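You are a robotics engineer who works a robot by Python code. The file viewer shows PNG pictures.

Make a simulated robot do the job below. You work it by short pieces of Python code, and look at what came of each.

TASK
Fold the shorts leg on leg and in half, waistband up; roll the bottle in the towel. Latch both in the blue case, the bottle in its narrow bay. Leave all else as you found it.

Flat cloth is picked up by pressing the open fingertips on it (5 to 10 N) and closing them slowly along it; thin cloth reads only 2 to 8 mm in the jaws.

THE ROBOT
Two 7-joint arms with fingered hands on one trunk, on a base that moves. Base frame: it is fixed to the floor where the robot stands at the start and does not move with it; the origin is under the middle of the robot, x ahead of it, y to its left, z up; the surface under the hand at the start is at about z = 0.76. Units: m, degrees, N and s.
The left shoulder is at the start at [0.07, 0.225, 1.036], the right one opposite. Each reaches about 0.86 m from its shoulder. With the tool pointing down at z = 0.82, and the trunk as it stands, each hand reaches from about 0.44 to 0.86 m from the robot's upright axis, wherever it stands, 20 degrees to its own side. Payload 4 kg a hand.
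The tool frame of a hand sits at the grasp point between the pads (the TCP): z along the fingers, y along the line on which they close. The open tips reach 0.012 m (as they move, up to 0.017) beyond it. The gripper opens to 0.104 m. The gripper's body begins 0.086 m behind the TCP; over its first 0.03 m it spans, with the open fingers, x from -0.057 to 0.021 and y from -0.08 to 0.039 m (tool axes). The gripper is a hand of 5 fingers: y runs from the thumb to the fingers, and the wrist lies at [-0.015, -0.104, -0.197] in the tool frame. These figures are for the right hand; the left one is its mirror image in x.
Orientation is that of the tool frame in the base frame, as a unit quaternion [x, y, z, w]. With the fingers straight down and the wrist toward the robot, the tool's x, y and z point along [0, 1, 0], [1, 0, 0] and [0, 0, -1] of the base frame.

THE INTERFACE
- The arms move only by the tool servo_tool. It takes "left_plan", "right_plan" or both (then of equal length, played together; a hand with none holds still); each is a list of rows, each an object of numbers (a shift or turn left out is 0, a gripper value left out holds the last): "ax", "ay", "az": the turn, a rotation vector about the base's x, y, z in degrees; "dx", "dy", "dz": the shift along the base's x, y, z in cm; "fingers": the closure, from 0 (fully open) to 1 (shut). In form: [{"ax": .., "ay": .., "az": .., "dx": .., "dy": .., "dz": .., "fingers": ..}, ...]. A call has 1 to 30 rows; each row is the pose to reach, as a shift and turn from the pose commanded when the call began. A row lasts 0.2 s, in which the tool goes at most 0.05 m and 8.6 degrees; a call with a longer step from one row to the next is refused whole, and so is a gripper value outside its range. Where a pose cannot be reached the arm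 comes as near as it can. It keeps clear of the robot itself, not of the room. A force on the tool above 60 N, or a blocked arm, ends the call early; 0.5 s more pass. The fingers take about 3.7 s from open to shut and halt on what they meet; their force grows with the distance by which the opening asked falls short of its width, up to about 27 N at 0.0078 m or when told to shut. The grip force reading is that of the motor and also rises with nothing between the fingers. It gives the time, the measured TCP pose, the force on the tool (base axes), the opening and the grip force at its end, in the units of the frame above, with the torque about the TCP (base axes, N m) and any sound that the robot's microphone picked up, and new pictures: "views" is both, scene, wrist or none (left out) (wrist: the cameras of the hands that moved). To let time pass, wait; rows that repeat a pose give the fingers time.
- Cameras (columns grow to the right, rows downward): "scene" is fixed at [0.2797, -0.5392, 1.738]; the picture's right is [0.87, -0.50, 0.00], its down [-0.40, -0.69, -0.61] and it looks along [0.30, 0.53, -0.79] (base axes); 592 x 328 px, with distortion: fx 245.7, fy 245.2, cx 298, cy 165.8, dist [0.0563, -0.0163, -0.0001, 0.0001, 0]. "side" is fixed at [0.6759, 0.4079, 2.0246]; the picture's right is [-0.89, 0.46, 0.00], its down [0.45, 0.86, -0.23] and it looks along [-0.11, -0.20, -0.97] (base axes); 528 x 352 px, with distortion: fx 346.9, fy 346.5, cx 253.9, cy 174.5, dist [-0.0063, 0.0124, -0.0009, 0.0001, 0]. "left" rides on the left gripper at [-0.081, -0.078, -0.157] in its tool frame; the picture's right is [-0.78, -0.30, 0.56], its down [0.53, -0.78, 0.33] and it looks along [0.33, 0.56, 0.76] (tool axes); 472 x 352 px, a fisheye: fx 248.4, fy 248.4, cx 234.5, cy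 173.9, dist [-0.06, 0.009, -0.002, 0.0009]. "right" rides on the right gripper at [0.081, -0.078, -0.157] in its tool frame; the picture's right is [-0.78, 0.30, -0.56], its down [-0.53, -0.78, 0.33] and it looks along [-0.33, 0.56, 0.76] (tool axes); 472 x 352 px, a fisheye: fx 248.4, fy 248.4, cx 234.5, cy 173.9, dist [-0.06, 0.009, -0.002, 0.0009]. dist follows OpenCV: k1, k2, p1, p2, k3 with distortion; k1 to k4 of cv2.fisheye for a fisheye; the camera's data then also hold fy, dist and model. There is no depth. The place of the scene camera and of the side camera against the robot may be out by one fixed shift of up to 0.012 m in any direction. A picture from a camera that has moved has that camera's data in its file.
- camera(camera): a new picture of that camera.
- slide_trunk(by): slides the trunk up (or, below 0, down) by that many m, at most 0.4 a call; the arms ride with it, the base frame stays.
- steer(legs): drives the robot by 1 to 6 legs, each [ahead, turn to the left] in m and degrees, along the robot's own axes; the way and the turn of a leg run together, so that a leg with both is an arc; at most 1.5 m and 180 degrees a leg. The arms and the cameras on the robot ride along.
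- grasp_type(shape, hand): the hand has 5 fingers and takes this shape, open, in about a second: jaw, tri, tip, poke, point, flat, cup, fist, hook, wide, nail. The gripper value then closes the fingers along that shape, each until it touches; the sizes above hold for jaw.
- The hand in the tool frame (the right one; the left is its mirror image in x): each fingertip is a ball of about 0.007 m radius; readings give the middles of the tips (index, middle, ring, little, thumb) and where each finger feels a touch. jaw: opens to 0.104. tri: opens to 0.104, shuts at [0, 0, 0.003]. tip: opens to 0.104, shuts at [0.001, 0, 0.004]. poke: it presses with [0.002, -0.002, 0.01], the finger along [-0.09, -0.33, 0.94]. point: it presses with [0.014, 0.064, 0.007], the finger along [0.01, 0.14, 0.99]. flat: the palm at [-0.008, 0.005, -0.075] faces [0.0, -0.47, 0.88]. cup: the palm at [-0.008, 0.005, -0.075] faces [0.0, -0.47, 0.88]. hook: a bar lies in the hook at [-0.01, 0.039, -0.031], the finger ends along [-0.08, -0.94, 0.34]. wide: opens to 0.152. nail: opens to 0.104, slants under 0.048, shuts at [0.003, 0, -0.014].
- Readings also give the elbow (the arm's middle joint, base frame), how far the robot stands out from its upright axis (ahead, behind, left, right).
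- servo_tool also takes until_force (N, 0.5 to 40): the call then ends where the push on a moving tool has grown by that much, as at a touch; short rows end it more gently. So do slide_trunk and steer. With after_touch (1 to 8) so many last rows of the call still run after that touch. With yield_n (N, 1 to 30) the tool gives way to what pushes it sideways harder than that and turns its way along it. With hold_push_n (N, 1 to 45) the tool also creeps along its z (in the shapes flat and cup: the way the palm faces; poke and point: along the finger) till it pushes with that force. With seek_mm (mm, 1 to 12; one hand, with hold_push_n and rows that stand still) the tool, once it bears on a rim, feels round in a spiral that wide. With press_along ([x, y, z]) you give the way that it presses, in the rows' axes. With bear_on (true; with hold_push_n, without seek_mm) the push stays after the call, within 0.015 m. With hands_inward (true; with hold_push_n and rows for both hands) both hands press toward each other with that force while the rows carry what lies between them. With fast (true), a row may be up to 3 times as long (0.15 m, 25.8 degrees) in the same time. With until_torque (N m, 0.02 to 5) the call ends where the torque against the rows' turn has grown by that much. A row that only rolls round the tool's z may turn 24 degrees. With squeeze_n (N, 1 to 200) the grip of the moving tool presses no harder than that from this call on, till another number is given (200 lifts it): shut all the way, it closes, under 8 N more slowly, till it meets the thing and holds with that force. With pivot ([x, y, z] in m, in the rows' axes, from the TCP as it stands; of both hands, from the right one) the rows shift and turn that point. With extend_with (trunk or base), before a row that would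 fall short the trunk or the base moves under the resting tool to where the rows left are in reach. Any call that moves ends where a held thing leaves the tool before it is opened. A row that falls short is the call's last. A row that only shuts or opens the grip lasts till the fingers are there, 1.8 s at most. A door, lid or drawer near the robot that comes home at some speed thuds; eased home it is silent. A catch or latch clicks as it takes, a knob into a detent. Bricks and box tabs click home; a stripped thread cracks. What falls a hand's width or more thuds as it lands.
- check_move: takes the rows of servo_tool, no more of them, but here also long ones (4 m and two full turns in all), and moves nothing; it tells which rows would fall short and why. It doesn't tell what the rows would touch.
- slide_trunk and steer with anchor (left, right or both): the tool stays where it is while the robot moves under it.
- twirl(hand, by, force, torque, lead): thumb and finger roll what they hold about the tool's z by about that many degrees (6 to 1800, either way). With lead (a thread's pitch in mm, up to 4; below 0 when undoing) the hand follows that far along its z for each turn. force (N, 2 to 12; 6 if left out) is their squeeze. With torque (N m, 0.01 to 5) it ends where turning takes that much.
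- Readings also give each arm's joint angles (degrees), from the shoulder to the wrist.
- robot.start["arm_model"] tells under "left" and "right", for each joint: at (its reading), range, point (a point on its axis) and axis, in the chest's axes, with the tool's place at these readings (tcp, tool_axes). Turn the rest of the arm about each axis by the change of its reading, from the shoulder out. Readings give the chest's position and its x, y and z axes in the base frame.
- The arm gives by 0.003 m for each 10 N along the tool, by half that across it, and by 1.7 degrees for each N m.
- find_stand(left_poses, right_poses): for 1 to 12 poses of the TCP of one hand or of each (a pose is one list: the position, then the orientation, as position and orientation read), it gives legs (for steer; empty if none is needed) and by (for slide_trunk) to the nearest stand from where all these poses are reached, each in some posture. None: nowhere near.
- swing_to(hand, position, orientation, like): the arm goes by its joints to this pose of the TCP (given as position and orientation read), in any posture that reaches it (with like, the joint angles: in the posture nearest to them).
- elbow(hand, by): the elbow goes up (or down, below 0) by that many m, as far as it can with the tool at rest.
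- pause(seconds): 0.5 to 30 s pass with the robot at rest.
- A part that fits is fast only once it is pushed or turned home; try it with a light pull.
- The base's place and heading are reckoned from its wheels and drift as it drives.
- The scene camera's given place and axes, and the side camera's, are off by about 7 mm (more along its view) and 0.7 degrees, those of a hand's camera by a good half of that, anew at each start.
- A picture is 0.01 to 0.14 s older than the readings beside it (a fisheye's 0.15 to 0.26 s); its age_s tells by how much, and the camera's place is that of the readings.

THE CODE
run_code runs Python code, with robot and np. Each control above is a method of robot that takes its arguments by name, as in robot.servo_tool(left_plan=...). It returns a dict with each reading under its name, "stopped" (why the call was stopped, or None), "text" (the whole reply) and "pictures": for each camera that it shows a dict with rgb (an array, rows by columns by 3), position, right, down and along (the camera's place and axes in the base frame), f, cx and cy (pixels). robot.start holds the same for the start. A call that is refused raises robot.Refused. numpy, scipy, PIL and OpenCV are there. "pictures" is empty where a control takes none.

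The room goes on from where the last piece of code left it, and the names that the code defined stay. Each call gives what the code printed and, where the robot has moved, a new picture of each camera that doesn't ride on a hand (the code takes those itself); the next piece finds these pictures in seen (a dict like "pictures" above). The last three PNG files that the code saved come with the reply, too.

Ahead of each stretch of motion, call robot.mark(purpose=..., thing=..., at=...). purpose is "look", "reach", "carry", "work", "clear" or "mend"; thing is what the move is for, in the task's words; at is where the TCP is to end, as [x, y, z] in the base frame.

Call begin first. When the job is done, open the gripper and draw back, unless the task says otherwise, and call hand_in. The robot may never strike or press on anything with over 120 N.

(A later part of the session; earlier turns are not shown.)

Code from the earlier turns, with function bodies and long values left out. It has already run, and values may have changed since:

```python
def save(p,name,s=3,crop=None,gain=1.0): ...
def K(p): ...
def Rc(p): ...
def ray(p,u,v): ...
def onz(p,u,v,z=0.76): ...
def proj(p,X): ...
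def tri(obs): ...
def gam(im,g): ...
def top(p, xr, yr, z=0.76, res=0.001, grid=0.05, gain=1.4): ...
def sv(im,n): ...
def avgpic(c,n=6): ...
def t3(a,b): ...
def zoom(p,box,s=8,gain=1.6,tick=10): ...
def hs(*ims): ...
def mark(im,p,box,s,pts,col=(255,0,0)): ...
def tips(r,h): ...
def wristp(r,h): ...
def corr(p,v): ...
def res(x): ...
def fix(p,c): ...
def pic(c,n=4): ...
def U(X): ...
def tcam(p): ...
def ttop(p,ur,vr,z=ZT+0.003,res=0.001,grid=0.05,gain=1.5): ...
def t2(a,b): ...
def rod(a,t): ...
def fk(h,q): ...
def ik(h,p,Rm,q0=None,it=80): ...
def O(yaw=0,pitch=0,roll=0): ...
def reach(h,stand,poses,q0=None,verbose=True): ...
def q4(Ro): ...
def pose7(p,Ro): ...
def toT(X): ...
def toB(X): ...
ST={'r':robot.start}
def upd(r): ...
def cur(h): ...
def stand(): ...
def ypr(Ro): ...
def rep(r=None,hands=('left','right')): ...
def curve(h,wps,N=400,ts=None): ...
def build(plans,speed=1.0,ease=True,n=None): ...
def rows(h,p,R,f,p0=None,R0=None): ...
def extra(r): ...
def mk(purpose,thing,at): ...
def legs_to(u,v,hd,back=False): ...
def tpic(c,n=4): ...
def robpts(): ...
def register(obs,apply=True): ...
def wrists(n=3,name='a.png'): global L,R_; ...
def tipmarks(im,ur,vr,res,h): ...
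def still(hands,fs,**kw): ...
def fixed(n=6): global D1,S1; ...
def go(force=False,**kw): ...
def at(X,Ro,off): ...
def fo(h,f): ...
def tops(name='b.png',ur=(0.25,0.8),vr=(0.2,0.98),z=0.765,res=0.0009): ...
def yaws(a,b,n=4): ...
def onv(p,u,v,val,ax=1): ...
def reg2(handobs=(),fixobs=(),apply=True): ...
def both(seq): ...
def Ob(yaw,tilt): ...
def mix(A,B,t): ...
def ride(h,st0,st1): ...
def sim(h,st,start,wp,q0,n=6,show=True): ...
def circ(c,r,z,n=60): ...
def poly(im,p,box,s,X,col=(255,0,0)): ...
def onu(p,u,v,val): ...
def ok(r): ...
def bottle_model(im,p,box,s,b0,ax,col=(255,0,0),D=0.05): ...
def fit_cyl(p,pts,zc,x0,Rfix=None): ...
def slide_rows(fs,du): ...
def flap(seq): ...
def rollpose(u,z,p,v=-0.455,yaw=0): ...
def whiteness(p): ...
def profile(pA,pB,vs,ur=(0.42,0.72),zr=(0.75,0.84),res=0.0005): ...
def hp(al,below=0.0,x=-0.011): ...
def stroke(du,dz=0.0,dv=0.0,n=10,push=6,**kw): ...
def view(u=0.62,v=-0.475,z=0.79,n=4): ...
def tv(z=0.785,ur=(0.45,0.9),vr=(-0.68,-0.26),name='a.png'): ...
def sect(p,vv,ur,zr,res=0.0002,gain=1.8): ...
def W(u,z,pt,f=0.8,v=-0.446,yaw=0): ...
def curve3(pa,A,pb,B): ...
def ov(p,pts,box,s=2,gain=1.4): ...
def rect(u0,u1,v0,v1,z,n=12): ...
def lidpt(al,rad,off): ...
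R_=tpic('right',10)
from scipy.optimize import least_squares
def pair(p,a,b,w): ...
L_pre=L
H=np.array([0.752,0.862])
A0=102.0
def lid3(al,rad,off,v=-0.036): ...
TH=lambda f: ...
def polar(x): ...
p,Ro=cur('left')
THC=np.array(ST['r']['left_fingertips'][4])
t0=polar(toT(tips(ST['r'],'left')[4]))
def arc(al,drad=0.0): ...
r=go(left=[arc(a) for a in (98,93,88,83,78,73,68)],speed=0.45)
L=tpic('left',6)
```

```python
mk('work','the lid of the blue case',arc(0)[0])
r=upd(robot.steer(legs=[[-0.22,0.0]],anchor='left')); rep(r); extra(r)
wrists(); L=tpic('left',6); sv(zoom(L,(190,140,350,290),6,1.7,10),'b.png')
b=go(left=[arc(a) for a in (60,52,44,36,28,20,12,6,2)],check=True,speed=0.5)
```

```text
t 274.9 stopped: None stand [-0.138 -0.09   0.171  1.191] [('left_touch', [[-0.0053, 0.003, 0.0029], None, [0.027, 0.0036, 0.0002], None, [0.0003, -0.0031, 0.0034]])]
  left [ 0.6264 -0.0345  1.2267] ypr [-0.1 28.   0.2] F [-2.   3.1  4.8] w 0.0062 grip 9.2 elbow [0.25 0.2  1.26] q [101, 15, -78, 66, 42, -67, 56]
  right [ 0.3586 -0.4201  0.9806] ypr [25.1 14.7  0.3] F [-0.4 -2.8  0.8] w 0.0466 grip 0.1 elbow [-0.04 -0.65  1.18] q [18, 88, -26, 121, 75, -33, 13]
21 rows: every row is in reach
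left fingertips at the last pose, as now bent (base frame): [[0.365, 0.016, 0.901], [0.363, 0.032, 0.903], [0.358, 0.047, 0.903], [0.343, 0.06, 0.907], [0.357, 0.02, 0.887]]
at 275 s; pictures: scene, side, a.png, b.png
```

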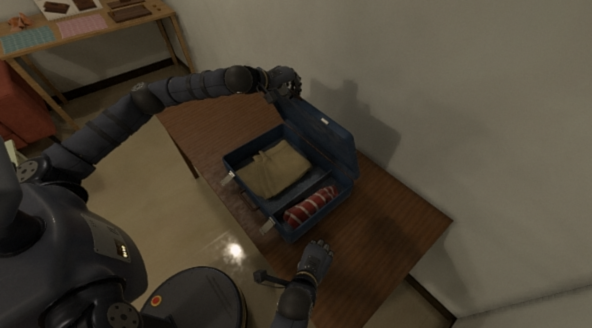

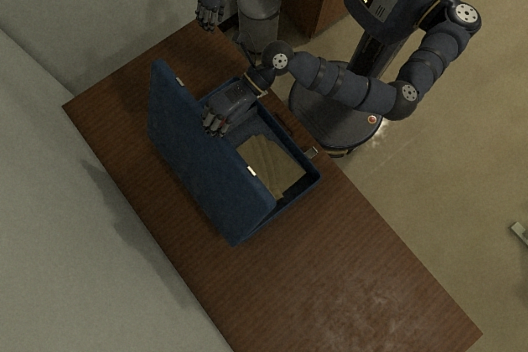

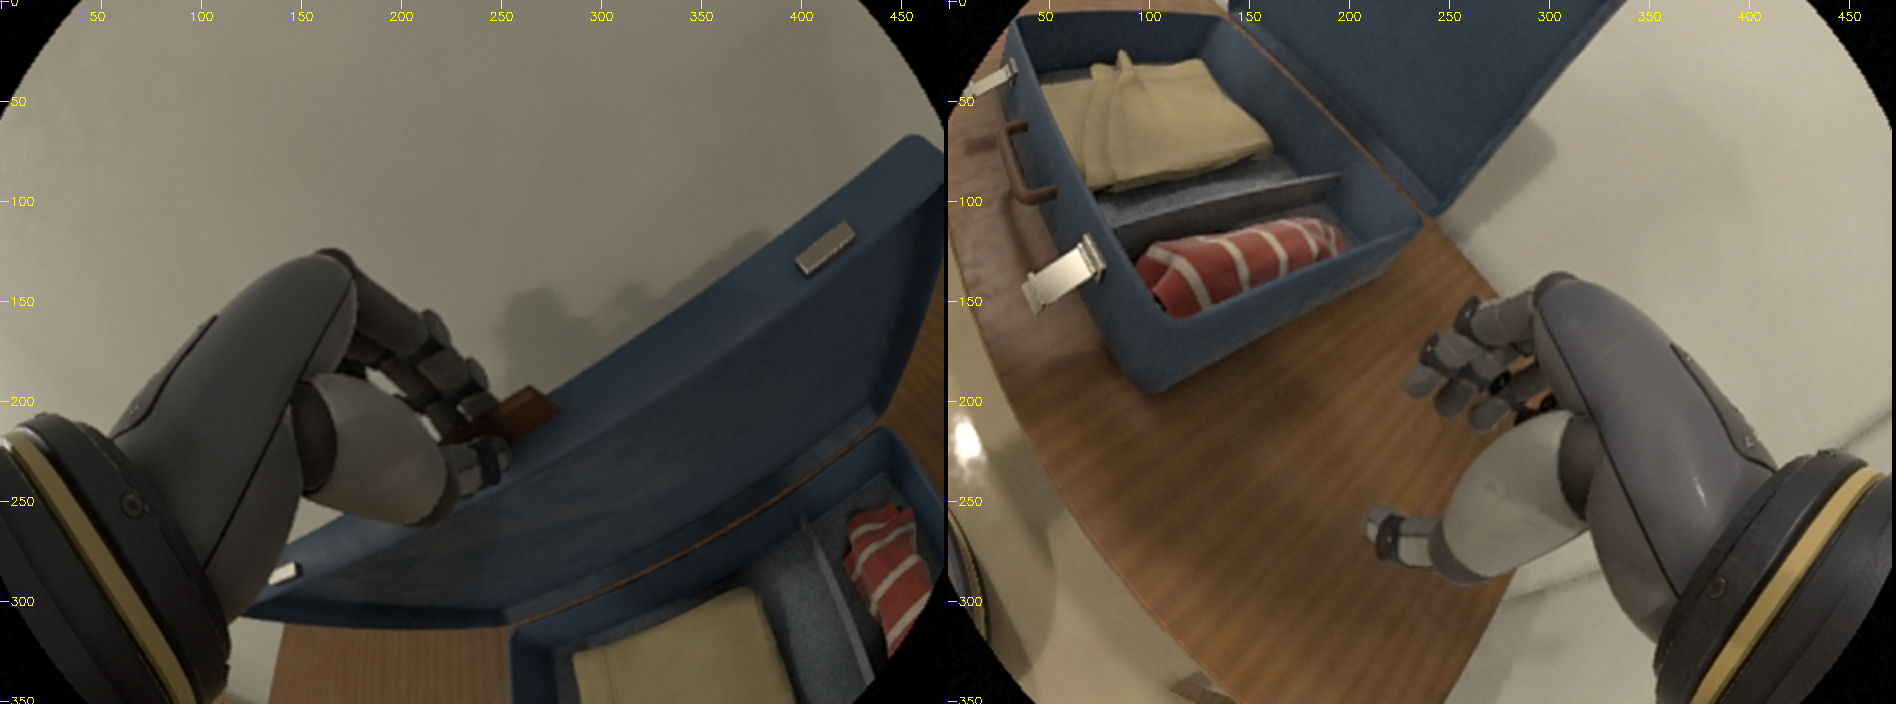

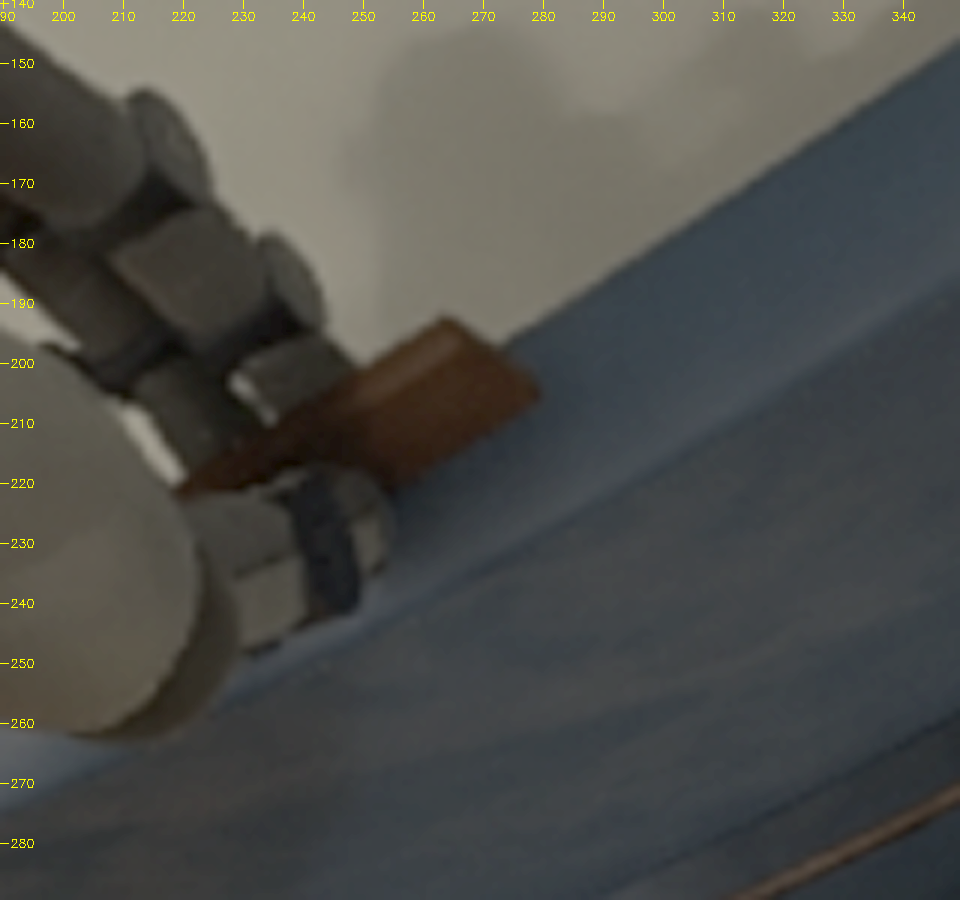

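```python
Rlast=tpic('right',8)
r=go(left=[arc(a,d) for a,d in ((60,0.001),(52,0.0015),(44,0.002),(36,0.002),(28,0.002))],speed=0.5)
print(ST['r']['left_fingertips'])
wrists(); L=tpic('left',6); sv(hs(zoom(L,(190,140,350,290),6,1.7,10),zoom(Rlast,(20,100,100,170),12,1.3,5)),'b.png')
```

```text
t 277.9 stopped: None stand [-0.138 -0.09   0.171  1.189] [('left_touch', [[-0.0065, 0.0024, 0.0034], None, [0.0279, 0.0022, 0.0013], None, [-0.0003, -0.0052, 0.0015]])]
  left [ 0.4209 -0.0338  1.0595] ypr [ 0.3 51.3 -0.1] F [-4.6  5.3  0.7] w 0.0056 grip 9.2 elbow [0.22 0.29 1.14] q [80, 31, -98, 126, -12, -97, 96]
   >> left joints allow a turn about the tool's z of: [110.0, -70.0]
[[-0.0062, 0.0056, 0.0035], [0.0112, 0.0092, 0.0037], [0.028, 0.0071, -0.0004], [0.0436, 0.0075, -0.012], [-0.0002, -0.0107, 0.0029]]
at 278 s; pictures: scene, side, a.png, b.png
```

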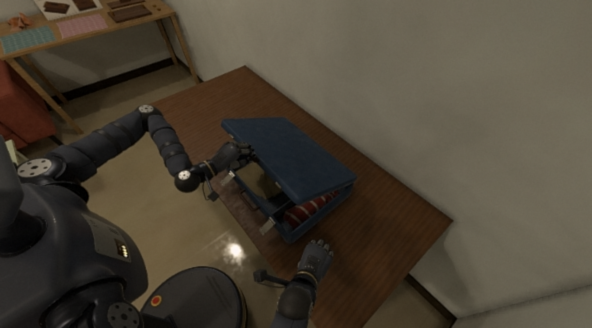

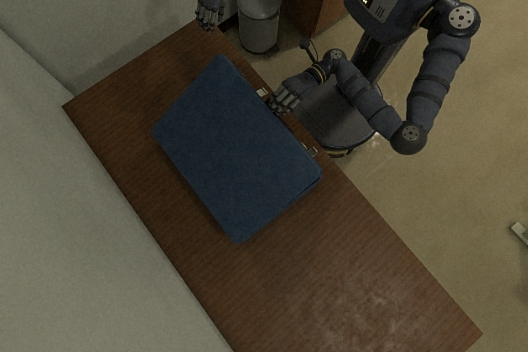

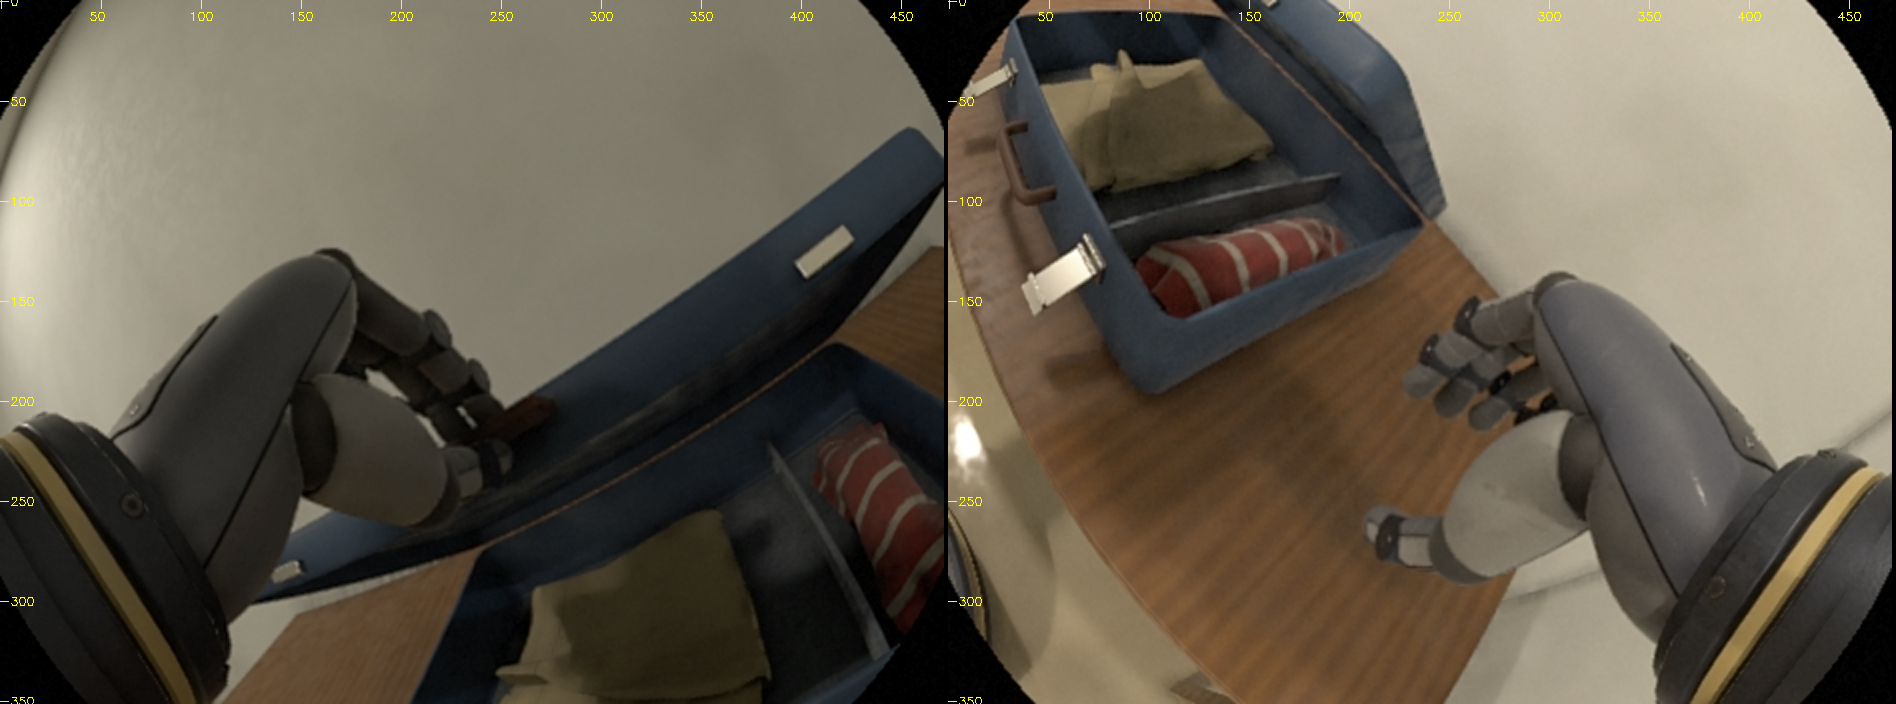

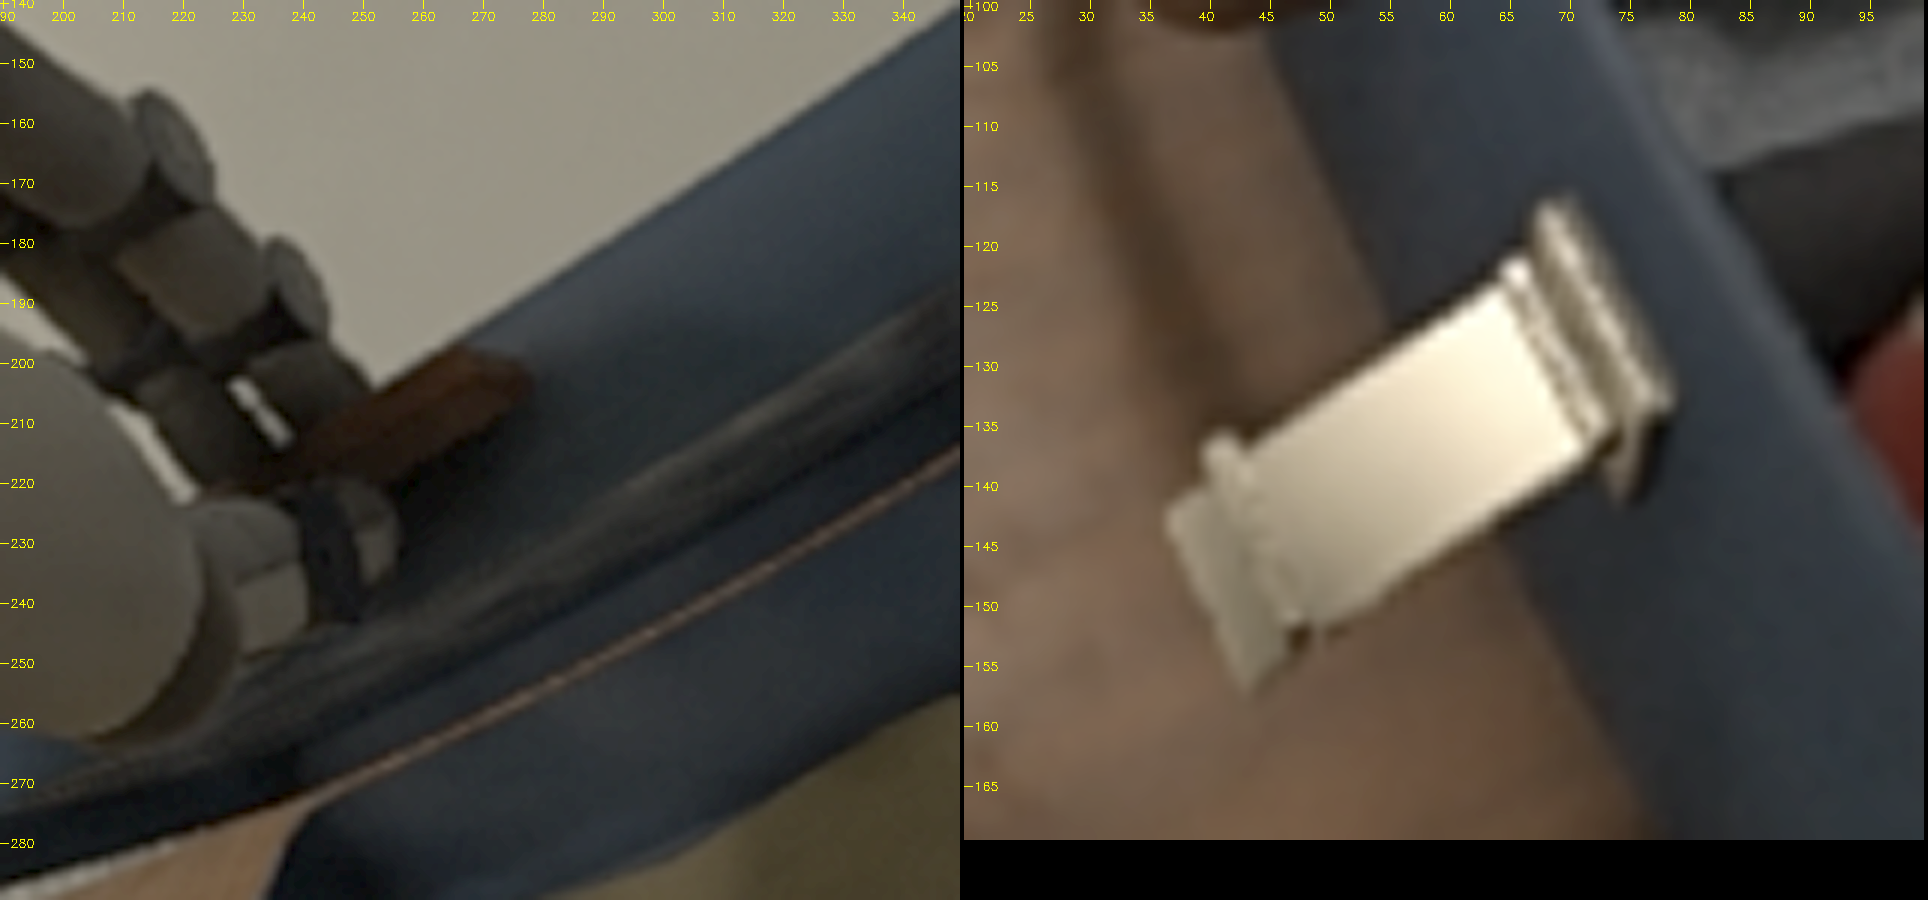

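```python
def arc2(a,d,dv):
    X,Ro,f=arc(a,d); return (tuple(np.array(X)+[0,dv,0]),Ro,f)
r=ok(go(left=[arc2(a,d,dv) for a,d,dv in ((21,0.003,0.0015),(14,0.0035,0.002),(8,0.0035,0.0025),(3.0,0.0035,0.0025))],speed=0.45))
r=go(left=[arc2(1.0,0.0035,0.0025),arc2(-0.8,0.0035,0.0025)],n=5,until_force=5)
print(ST['r']['left_fingertips'])
wrists(); L=tpic('left',6); sv(hs(zoom(L,(190,140,350,290),6,1.7,10),zoom(R_,(0,0,160,170),5.5,1.3,10)),'b.png')
```

```text
t 280.4 stopped: None stand [-0.138 -0.09   0.171  1.191] [('left_touch', [[-0.0064, 0.0013, 0.0042], None, [0.028, 0.0014, 0.0041], None, [0.0, -0.0077, -0.002]])]
  left [ 0.3687 -0.0335  0.9009] ypr [-0.2 66.5 -0. ] F [-4.2  2.9 -2.4] w 0.005 grip 8.8 elbow [0.16 0.27 1.  ] q [52, 27, -110, 109, -58, -100, 108]
   >> left joints allow a turn about the tool's z of: [210.0, -130.0]
t 282.2 stopped: stopped in row 5 (left hand): the force on the tool changed by as much as was asked; the commanded pose now lies on the row's line, as far along as the tool got stand [-0.138 -0.09   0.171  1.19 ] [('left_touch', [[-0.006, 0.0036, 0.0048], [0.0108, 0.006, 0.0069], [0.0275, 0.0022, 0.0033], None, [-0.0007, -0.0063, -0.0021]])]
  left [ 0.3669 -0.0335  0.8816] ypr [-0.2 68.1  0.1] F [-2.6  1.7 -0.6] w 0.0054 grip 9.0 elbow [0.15 0.27 0.98] q [48, 27, -108, 105, -62, -98, 109]
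   >> left joints allow a turn about the tool's z of: [220.0, -120.0]
   >> stopped in row 5 (left hand): the force on the tool changed by as much as was asked; the commanded pose now lies on the row's line, as far along as the tool got
[[-0.006, 0.0068, 0.0027], [0.0112, 0.0092, 0.0037], [0.0264, 0.0076, 0.001], [0.0436, 0.0075, -0.012], [0.0006, -0.0096, 0.0036]]
at 282 s; pictures: scene, side, a.png, b.png
```

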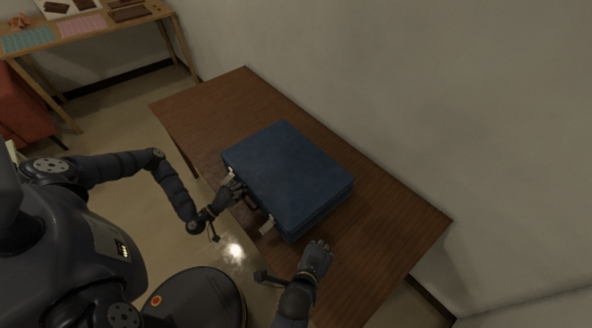

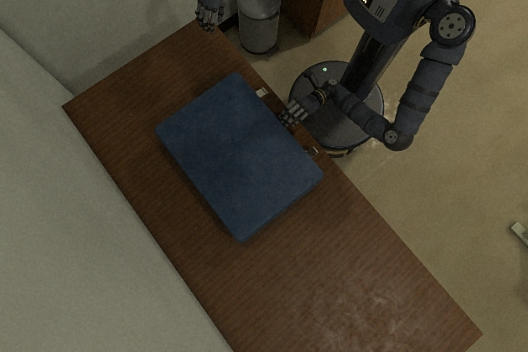

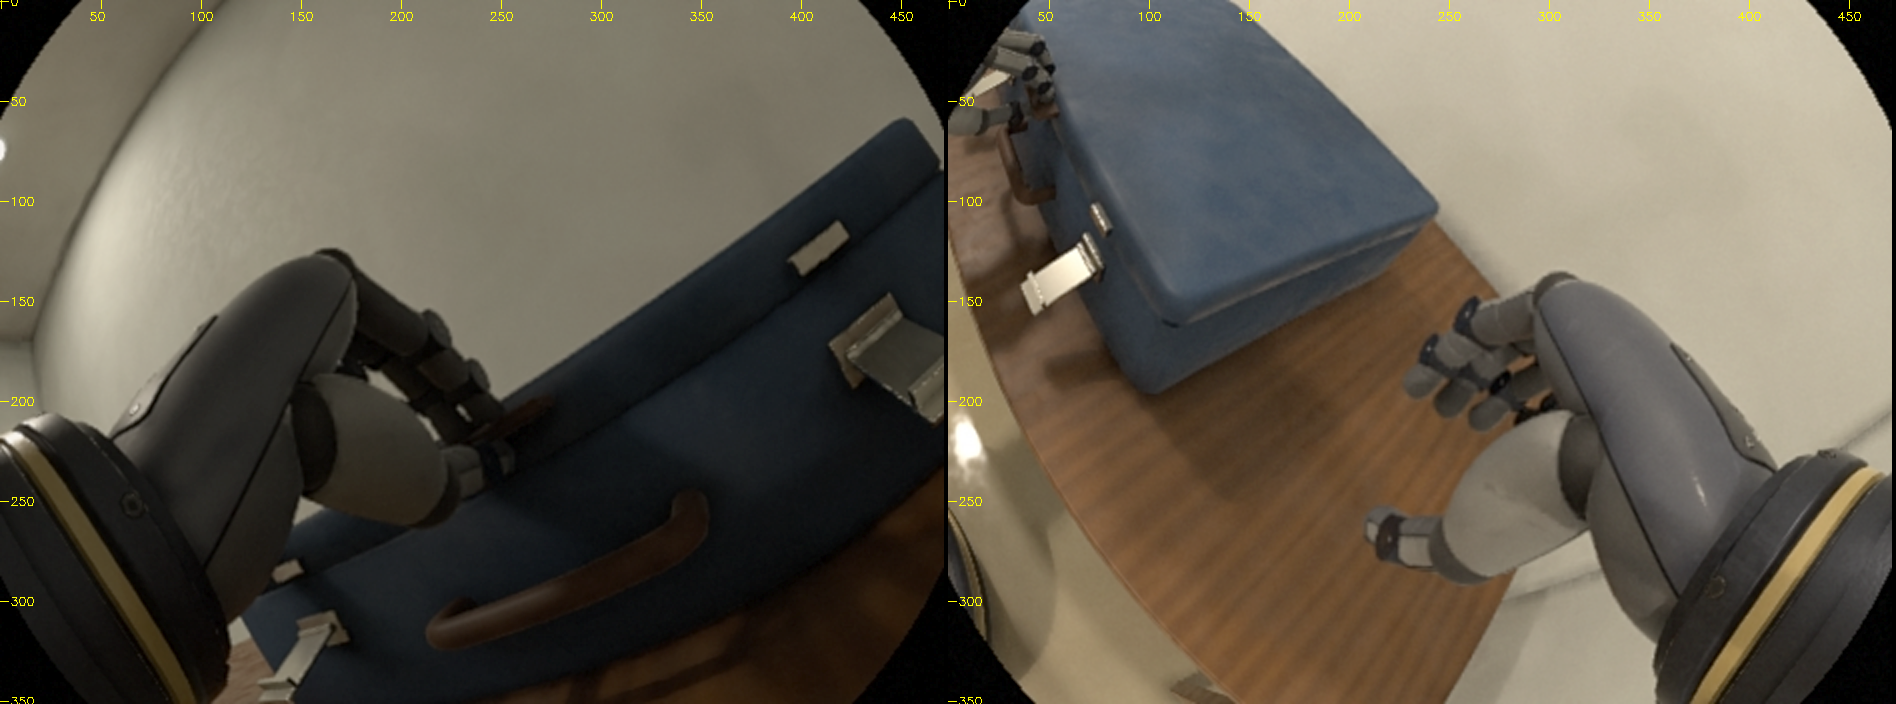

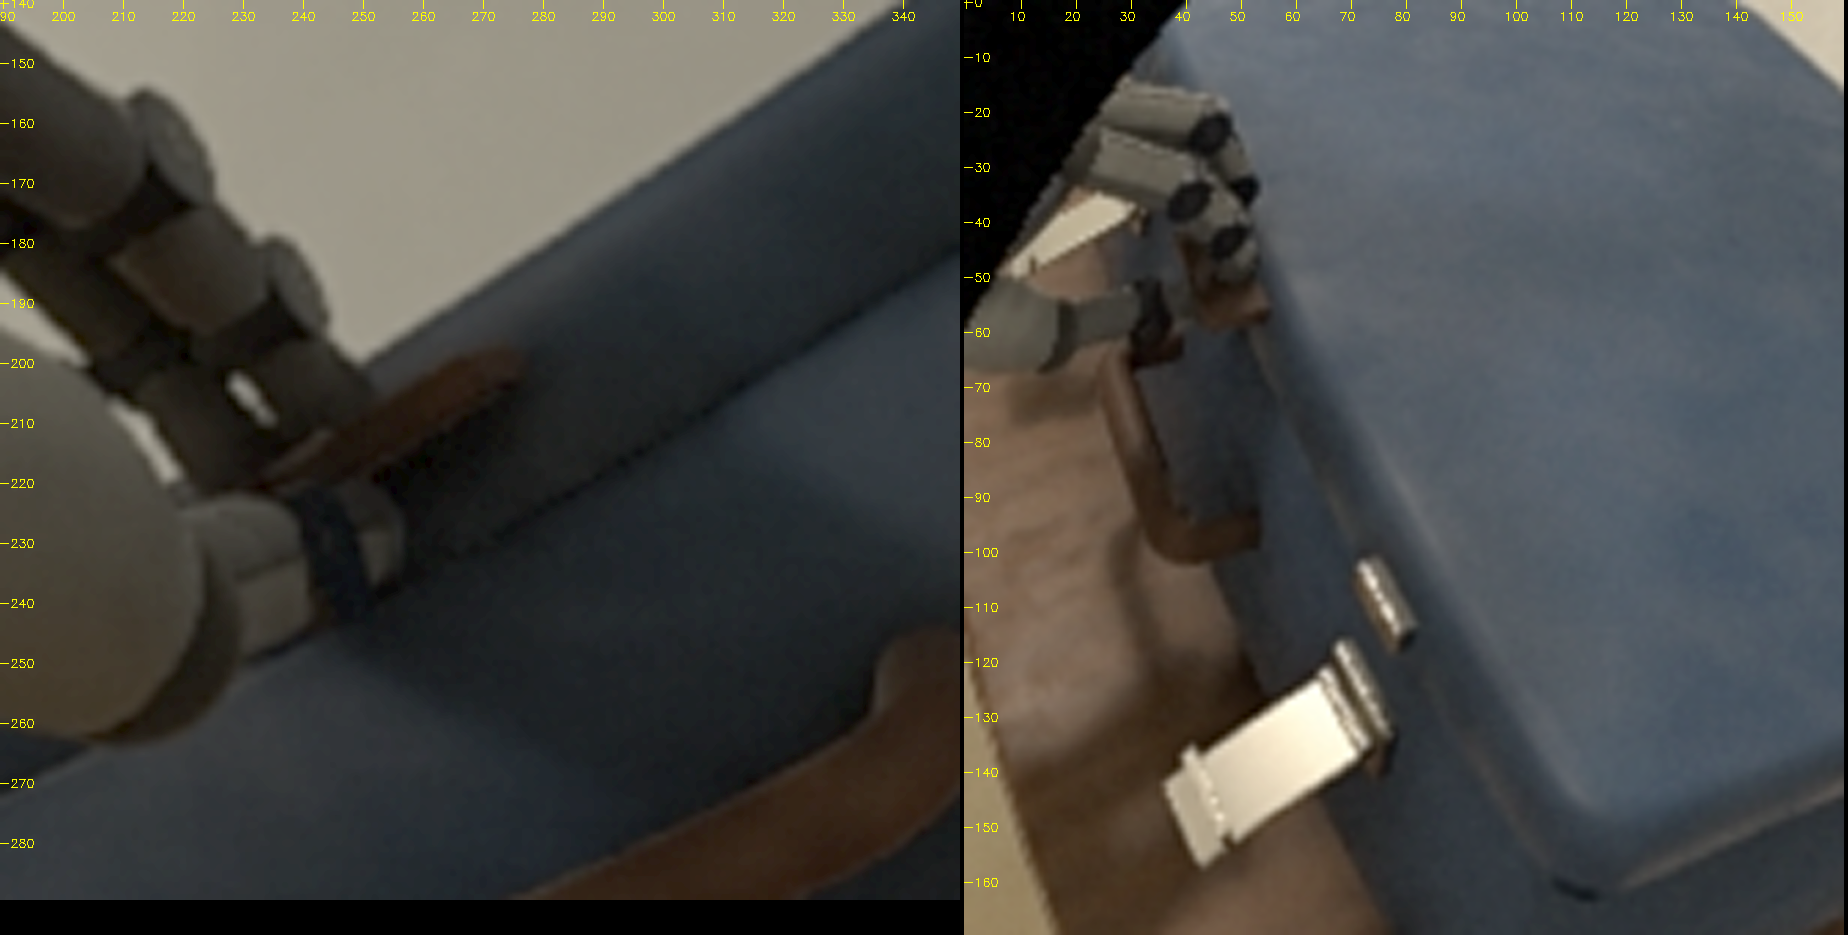

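```python
L=tpic('left',14); R_=tpic('right',10); L_cl,R_cl=L,R_
sv(hs(zoom(L,(385,100,472,225),8,2.3,5),zoom(L,(120,270,190,352),12,2.3,5)),'a.png')
sv(zoom(R_,(25,92,95,165),14,1.0,5),'b.png')
```

```text
at 282 s; pictures: a.png, b.png
```

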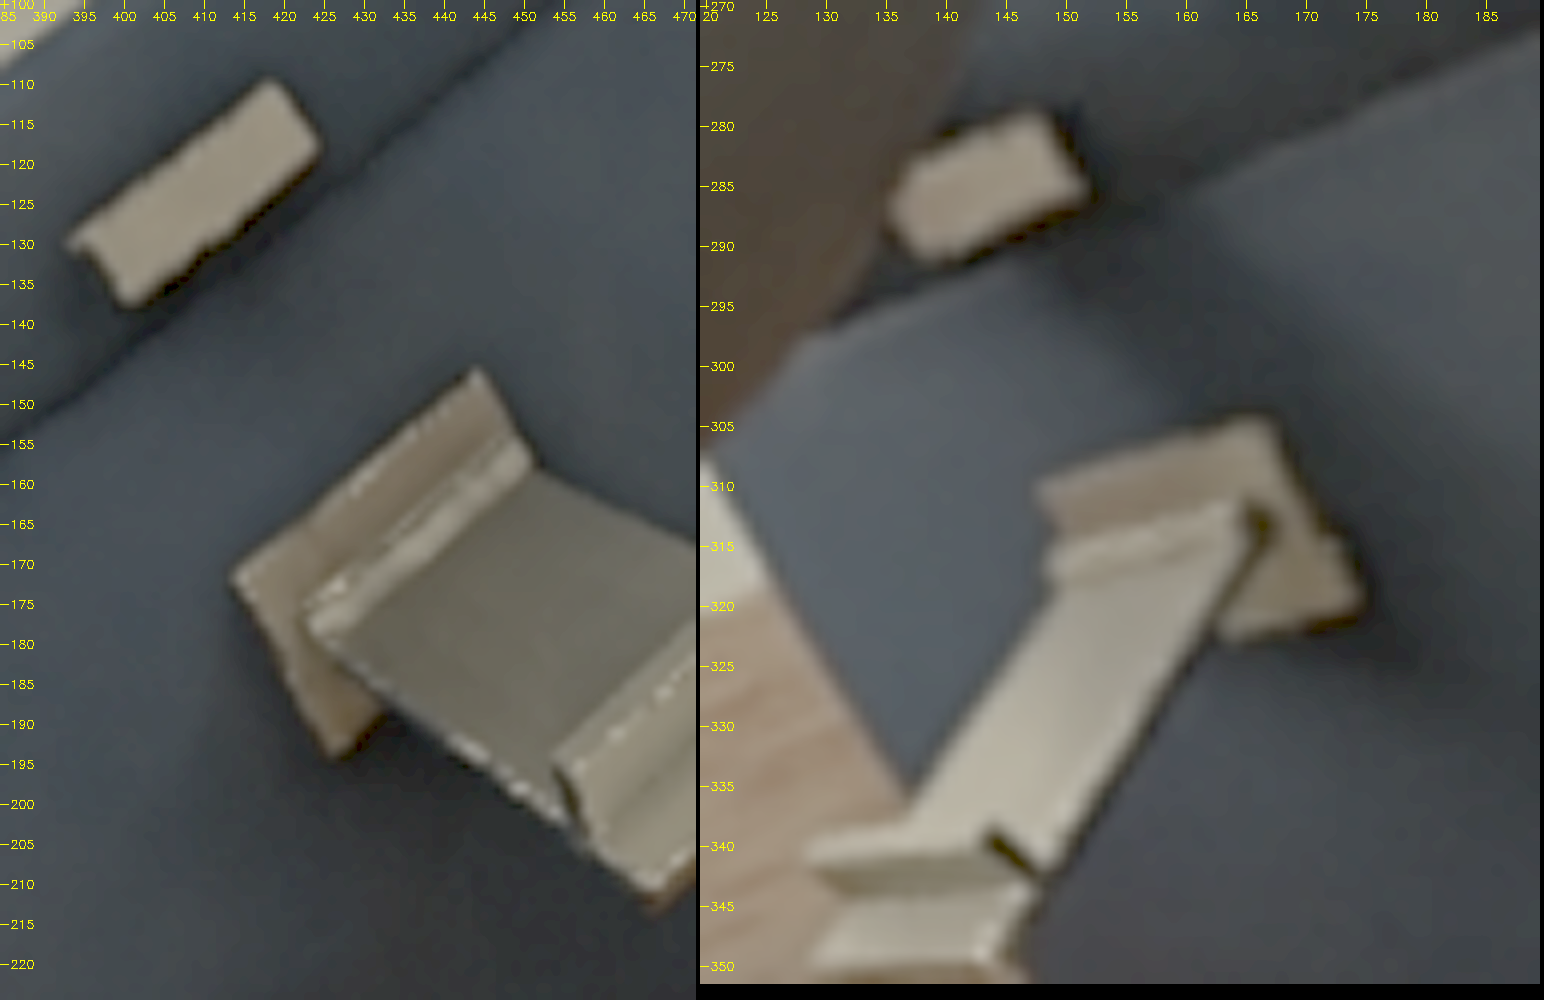

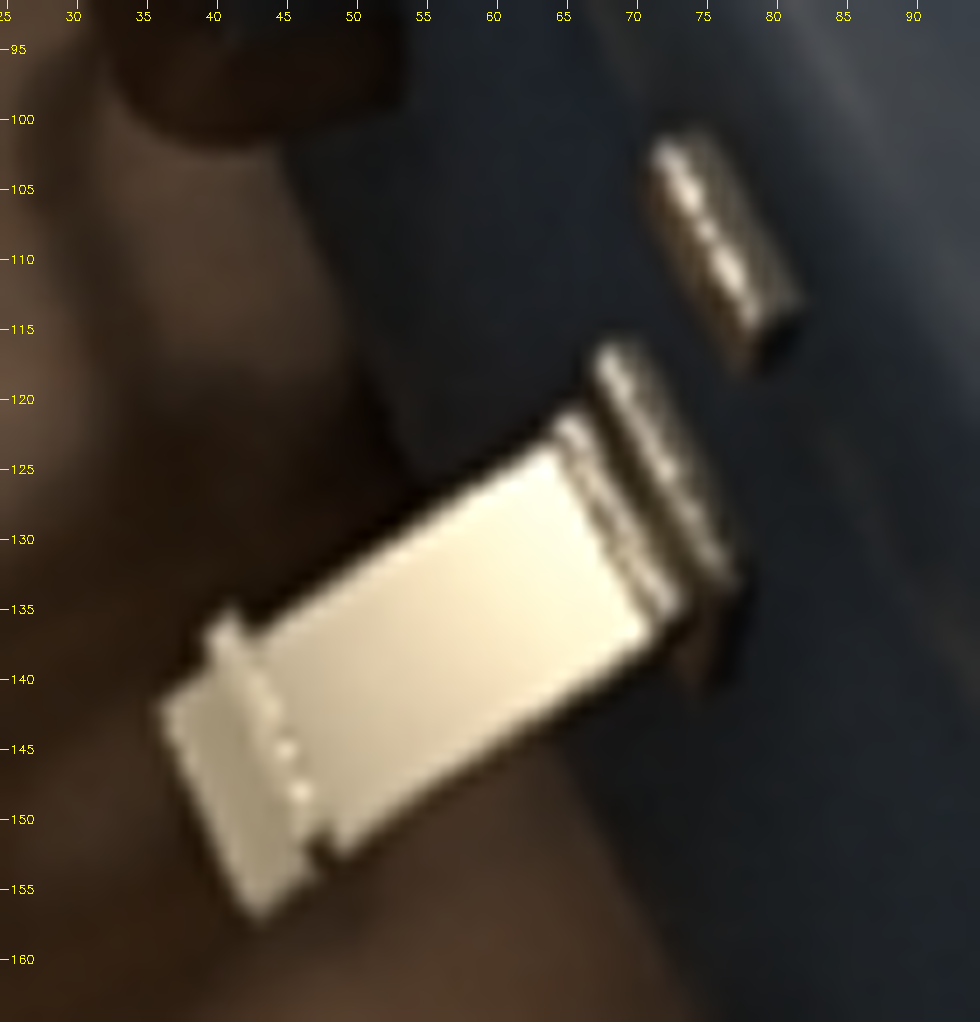

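```python
for nm,a,b in [('hinge +v',(423.5,176.5),(65.3,122)),('hinge -v',(449.5,156),(72.3,135.3)),('hook +v',(454.5,194.5),(40.3,135.7)),('tip +v',(466,211.5),(36,142.5)),('catch top +v',(394,129.5),(72,101.8)),('catch top -v',(418.3,110),(78.7,114.5)),('plate top +v',(414,171.5),(68,116.8)),('plate top -v',(444,146),(76.5,133))]:
    print(nm,tri([(L,*a),(R_,*b)]))
print('tip -v',onz(R_,43,157.3,0.812))
for nm,q in [('hinge -v',(165.5,313)),('hook -v',(143.5,339.5)),('tip -v',(144,349.5)),('catch top -v',(148.3,279.3))]:
    print('left',nm,[onv(L,*q,v).round(3).tolist() for v in (0.098,0.102)])
print('left hinge +v',[onv(L,148.5,316.5,v).round(3).tolist() for v in (0.13,0.134)])
print('left by stereo',tri([(L,144,349.5),(R_,8,50)]),tri([(L,165.5,313),(R_,31,38.5)]))
print(L['position'],R_['position'])
```

```text
hinge +v (array([ 0.372 , -0.171 ,  0.8317]), [0.0002, 0.0002])
hinge -v (array([ 0.3712, -0.1999,  0.8314]), [0.0008, 0.0008])
hook +v (array([ 0.3274, -0.1701,  0.8198]), [0.0002, 0.0002])
tip +v (array([ 0.3198, -0.1704,  0.8088]), [0.0001, 0.0001])
catch top +v (array([ 0.3758, -0.1708,  0.8726]), [0.0009, 0.0009])
catch top -v (array([ 0.3745, -0.1985,  0.8734]), [0.0004, 0.0004])
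plate top +v (array([ 0.3774, -0.1677,  0.8382]), [0.0005, 0.0005])
plate top -v (array([ 0.3762, -0.2029,  0.8389]), [0.0001, 0.0001])
tip -v [ 0.31935759 -0.20195696  0.812     ]
left hinge -v [[0.369, 0.098, 0.831], [0.373, 0.102, 0.83]]
left hook -v [[0.324, 0.098, 0.819], [0.327, 0.102, 0.818]]
left tip -v [[0.318, 0.098, 0.811], [0.32, 0.102, 0.81]]
left catch top -v [[0.372, 0.098, 0.872], [0.375, 0.102, 0.872]]
left hinge +v [[0.369, 0.13, 0.832], [0.372, 0.134, 0.831]]
left by stereo (array([0.3201, 0.1015, 0.8094]), [0.0003, 0.0003]) (array([0.3761, 0.1034, 0.8278]), [0.0024, 0.0024])
[ 0.19325172 -0.1107737   0.86810884] [ 0.22340066 -0.39398974  1.11476484]
at 282 s; pictures: none, as the robot has not moved
```

```python
THO=np.array([0,-0.060,0.002]); oL=O(0,75)
def thumb(u,z,v,Ro=oL,f=0.0): return (at((u,v,z),Ro,THO),Ro,f)
def lat(phi,rad,v,Ro=oL,d=0.0085):
    a=np.radians(phi); return thumb(0.372-rad*np.cos(a)-d*np.sin(a),0.830+rad*np.sin(a)-d*np.cos(a),v,Ro)
p,Ro=cur('left')
mk('clear','the lid of the blue case',(0.335,-0.03,0.885))
r=ok(go(left=[(tuple(p),Ro,0.85),(tuple(p+[-0.003,0,0.0]),Ro,0.72)],n=3,squeeze_n=200))
mk('reach','the left latch',thumb(0.295,0.790,0.117)[0])
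oS=O(28,2)
r=ok(go(left=[(tuple(p+[-0.04,0.003,0.002]),Ro,0.6),((0.318,0.04,0.875),O(0,72),0.25),thumb(0.295,0.792,0.117)],
        right=[((0.39,-0.32,0.985),O(26,11),0.6),((0.44,-0.17,0.965),O(28,5),0.65),((0.46,-0.08,0.912),oS,0.7)],n=14))
wrists(); L=tpic('left',8); print(ST['r']['left_fingertips']); sv(zoom(L,(170,150,350,330),6,2.2,10),'b.png')
```

```text
t 283.9 stopped: None stand [-0.138 -0.09   0.171  1.19 ] [('left_touch', [[-0.0105, 0.0255, 0.0108], [0.0073, 0.0242, 0.0108], None, None, None])]
  left [ 0.3612 -0.0355  0.8816] ypr [-0.5 68.   0. ] F [-8.7 -0.2 -2.7] w 0.0346 grip 0.1 elbow [0.15 0.27 0.98] q [47, 27, -108, 105, -63, -99, 109]
   >> left joints allow a turn about the tool's z of: [220.0, -120.0]
t 287.2 stopped: None stand [-0.138 -0.09   0.171  1.19 ] []
  left [0.3146 0.1185 0.85  ] ypr [ 0.4 74.9 -0.1] F [-0.1 -0.9  0.1] w 0.1034 grip 0.0 elbow [0.07 0.37 1.  ] q [39, 48, -110, 105, -81, -101, 126]
  right [ 0.4613 -0.0793  0.9109] ypr [28.1  1.7  0.2] F [-1.7 -1.   0.8] w 0.031 grip 0.0 elbow [ 0.2  -0.39  1.01] q [54, 15, -55, 91, 34, -76, 29]
   >> left joints allow a turn about the tool's z of: [250.0, -170.0]
   >> right joints allow a turn about the tool's z of: [80.0, -110.0]
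[[-0.0052, 0.0582, 0.003], [0.0108, 0.0587, 0.0039], [0.0277, 0.0605, 0.0007], [0.0427, 0.0571, -0.0192], [0.0002, -0.0606, 0.0018]]
at 287 s; pictures: scene, side, a.png, b.png
```

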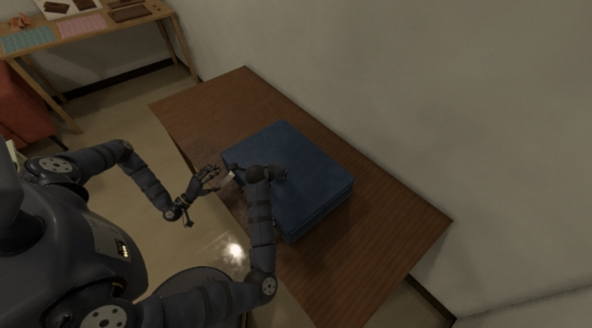

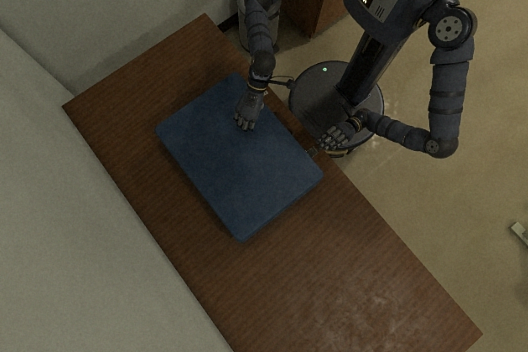

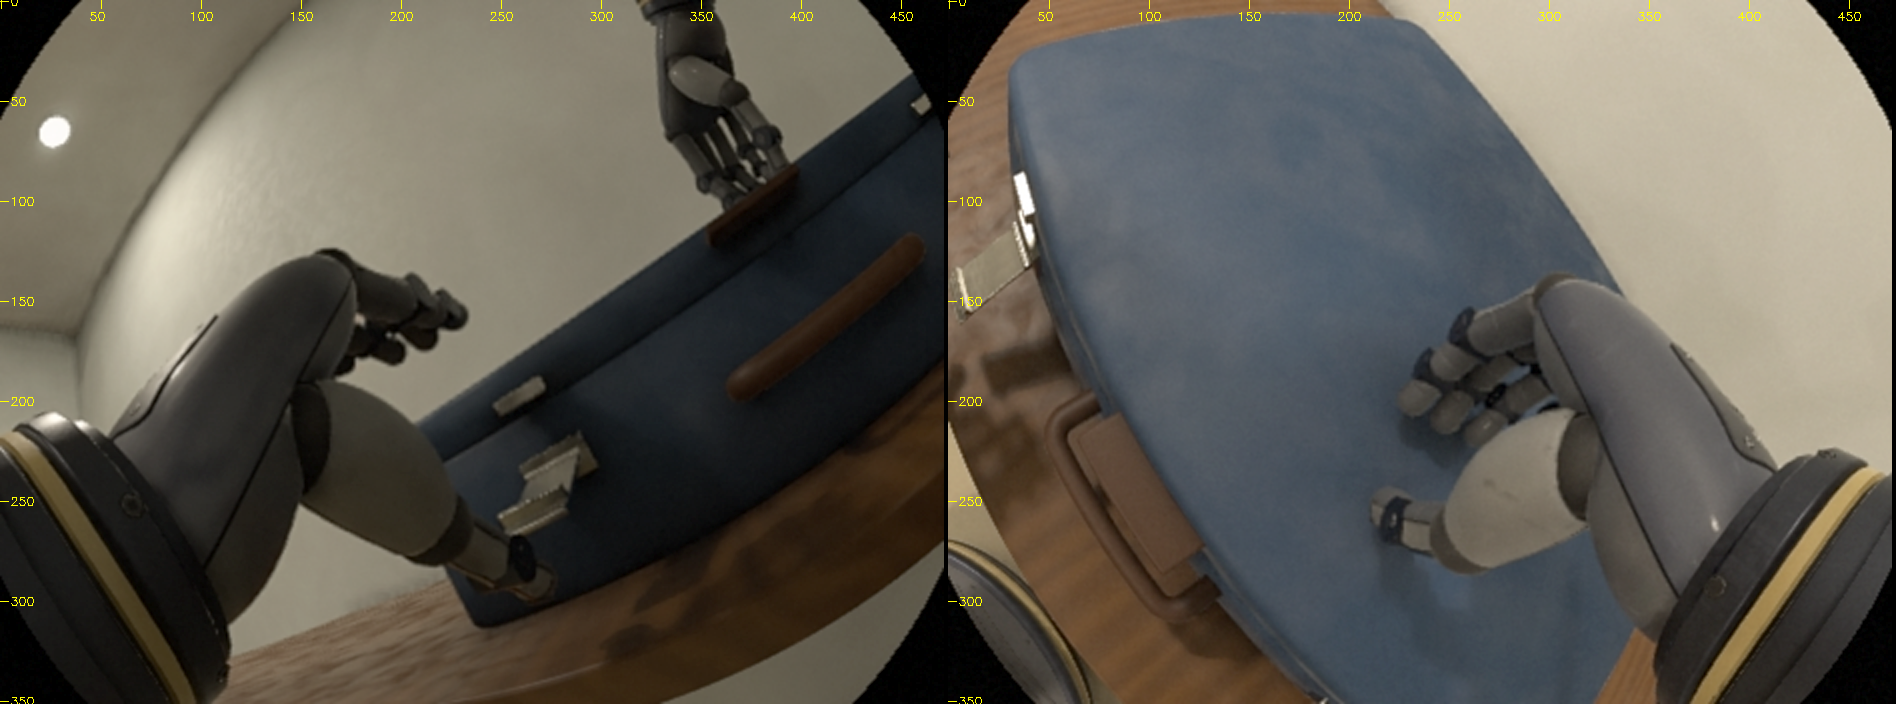

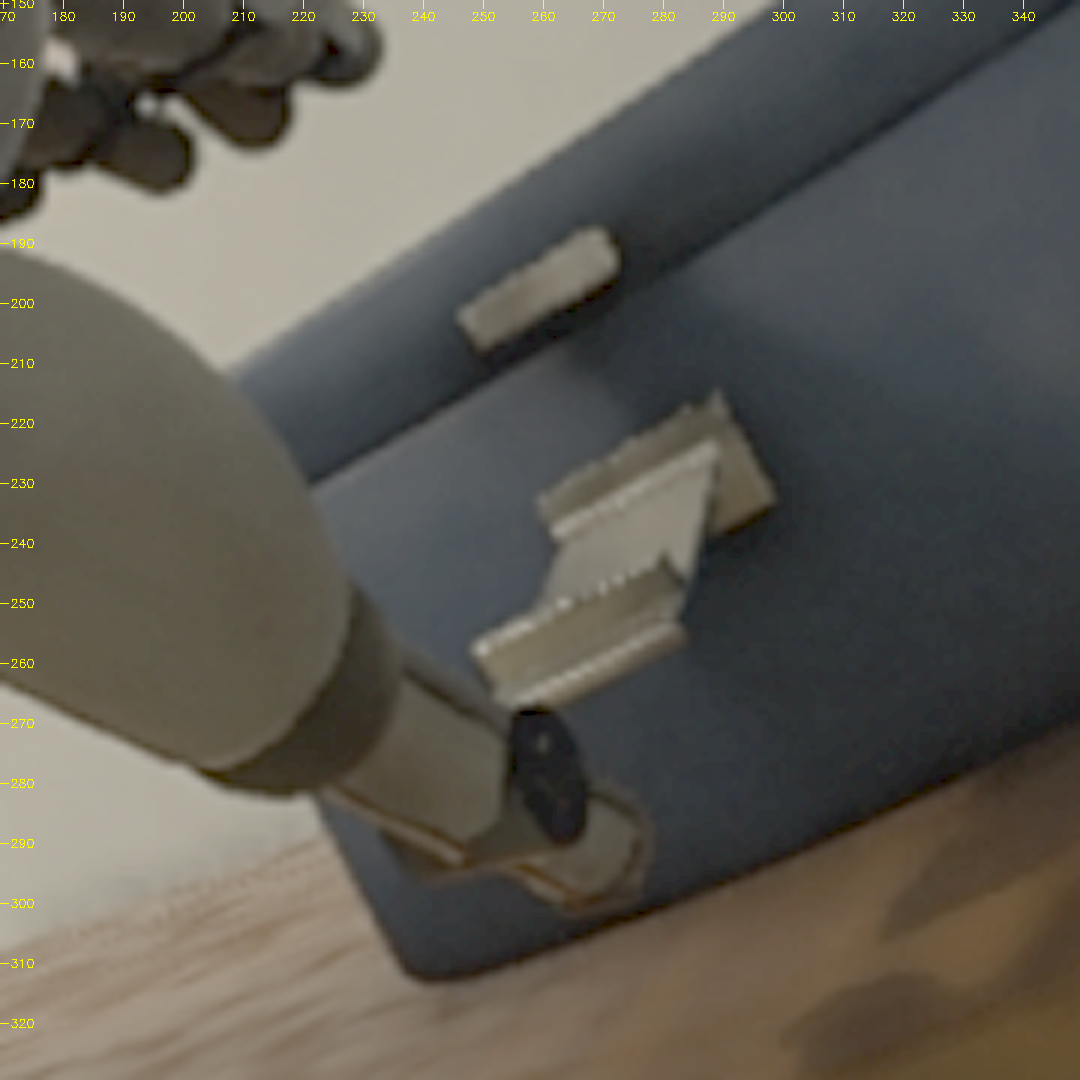

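```python
R_=tpic('right',8)
sv(zoom(R_,(0,80,60,165),12,1.0,5),'a.png')
for nm,a,b in [('hinge -v',(288,225),(165.5,313)),('hook -v',(280.5,242.5),(143.5,339.5)),('tip -v',(282.5,254.5),(144,349.5)),('hinge +v',(262,238.5),(148.5,316.5))]:
    print(nm,tri([(L,*a),(L_cl,*b)]))
print('pair hinge',end=' ')
def pair2(p,a,b,w,x0):
    f=lambda x:np.r_[proj(p,np.array([x[0],x[1]+w/2,x[2]]))-a,proj(p,np.array([x[0],x[1]-w/2,x[2]]))-b]
    s=least_squares(f,x0); return s.x.round(4),np.abs(s.fun).max().round(2)
print(pair2(L,(258.5,200.5-0),(463,50),0.3,[0.37,0,0.87]))
for nm,q in [('hinge',(275,231.5)),('hook',(264.5,250.3)),('tip',(268,261.5)),('catch top',(257.5,194.5))]: print(nm,onv(L,*q,0.117).round(4))
print(onz(R_,7,158.5,0.809),onz(R_,2,137,0.809))
```

```text
hinge -v (array([0.3733, 0.1031, 0.8302]), [0.0005, 0.0005])
hook -v (array([0.3267, 0.102 , 0.8185]), [0.0001, 0.0001])
tip -v (array([0.3205, 0.1028, 0.8095]), [0.0002, 0.0002])
hinge +v (array([0.371 , 0.1324, 0.8315]), [0.0001, 0.0001])
pair hinge (array([ 0.3708, -0.0327,  0.8675]), np.float64(1.22))
hinge [0.3708 0.117  0.8313]
hook [0.3271 0.117  0.8191]
tip [0.3231 0.117  0.8097]
catch top [0.3762 0.117  0.8731]
[0.3263449 0.1019186 0.809    ] [0.32695635 0.13142701 0.809     ]
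at 287 s; pictures: a.png
```

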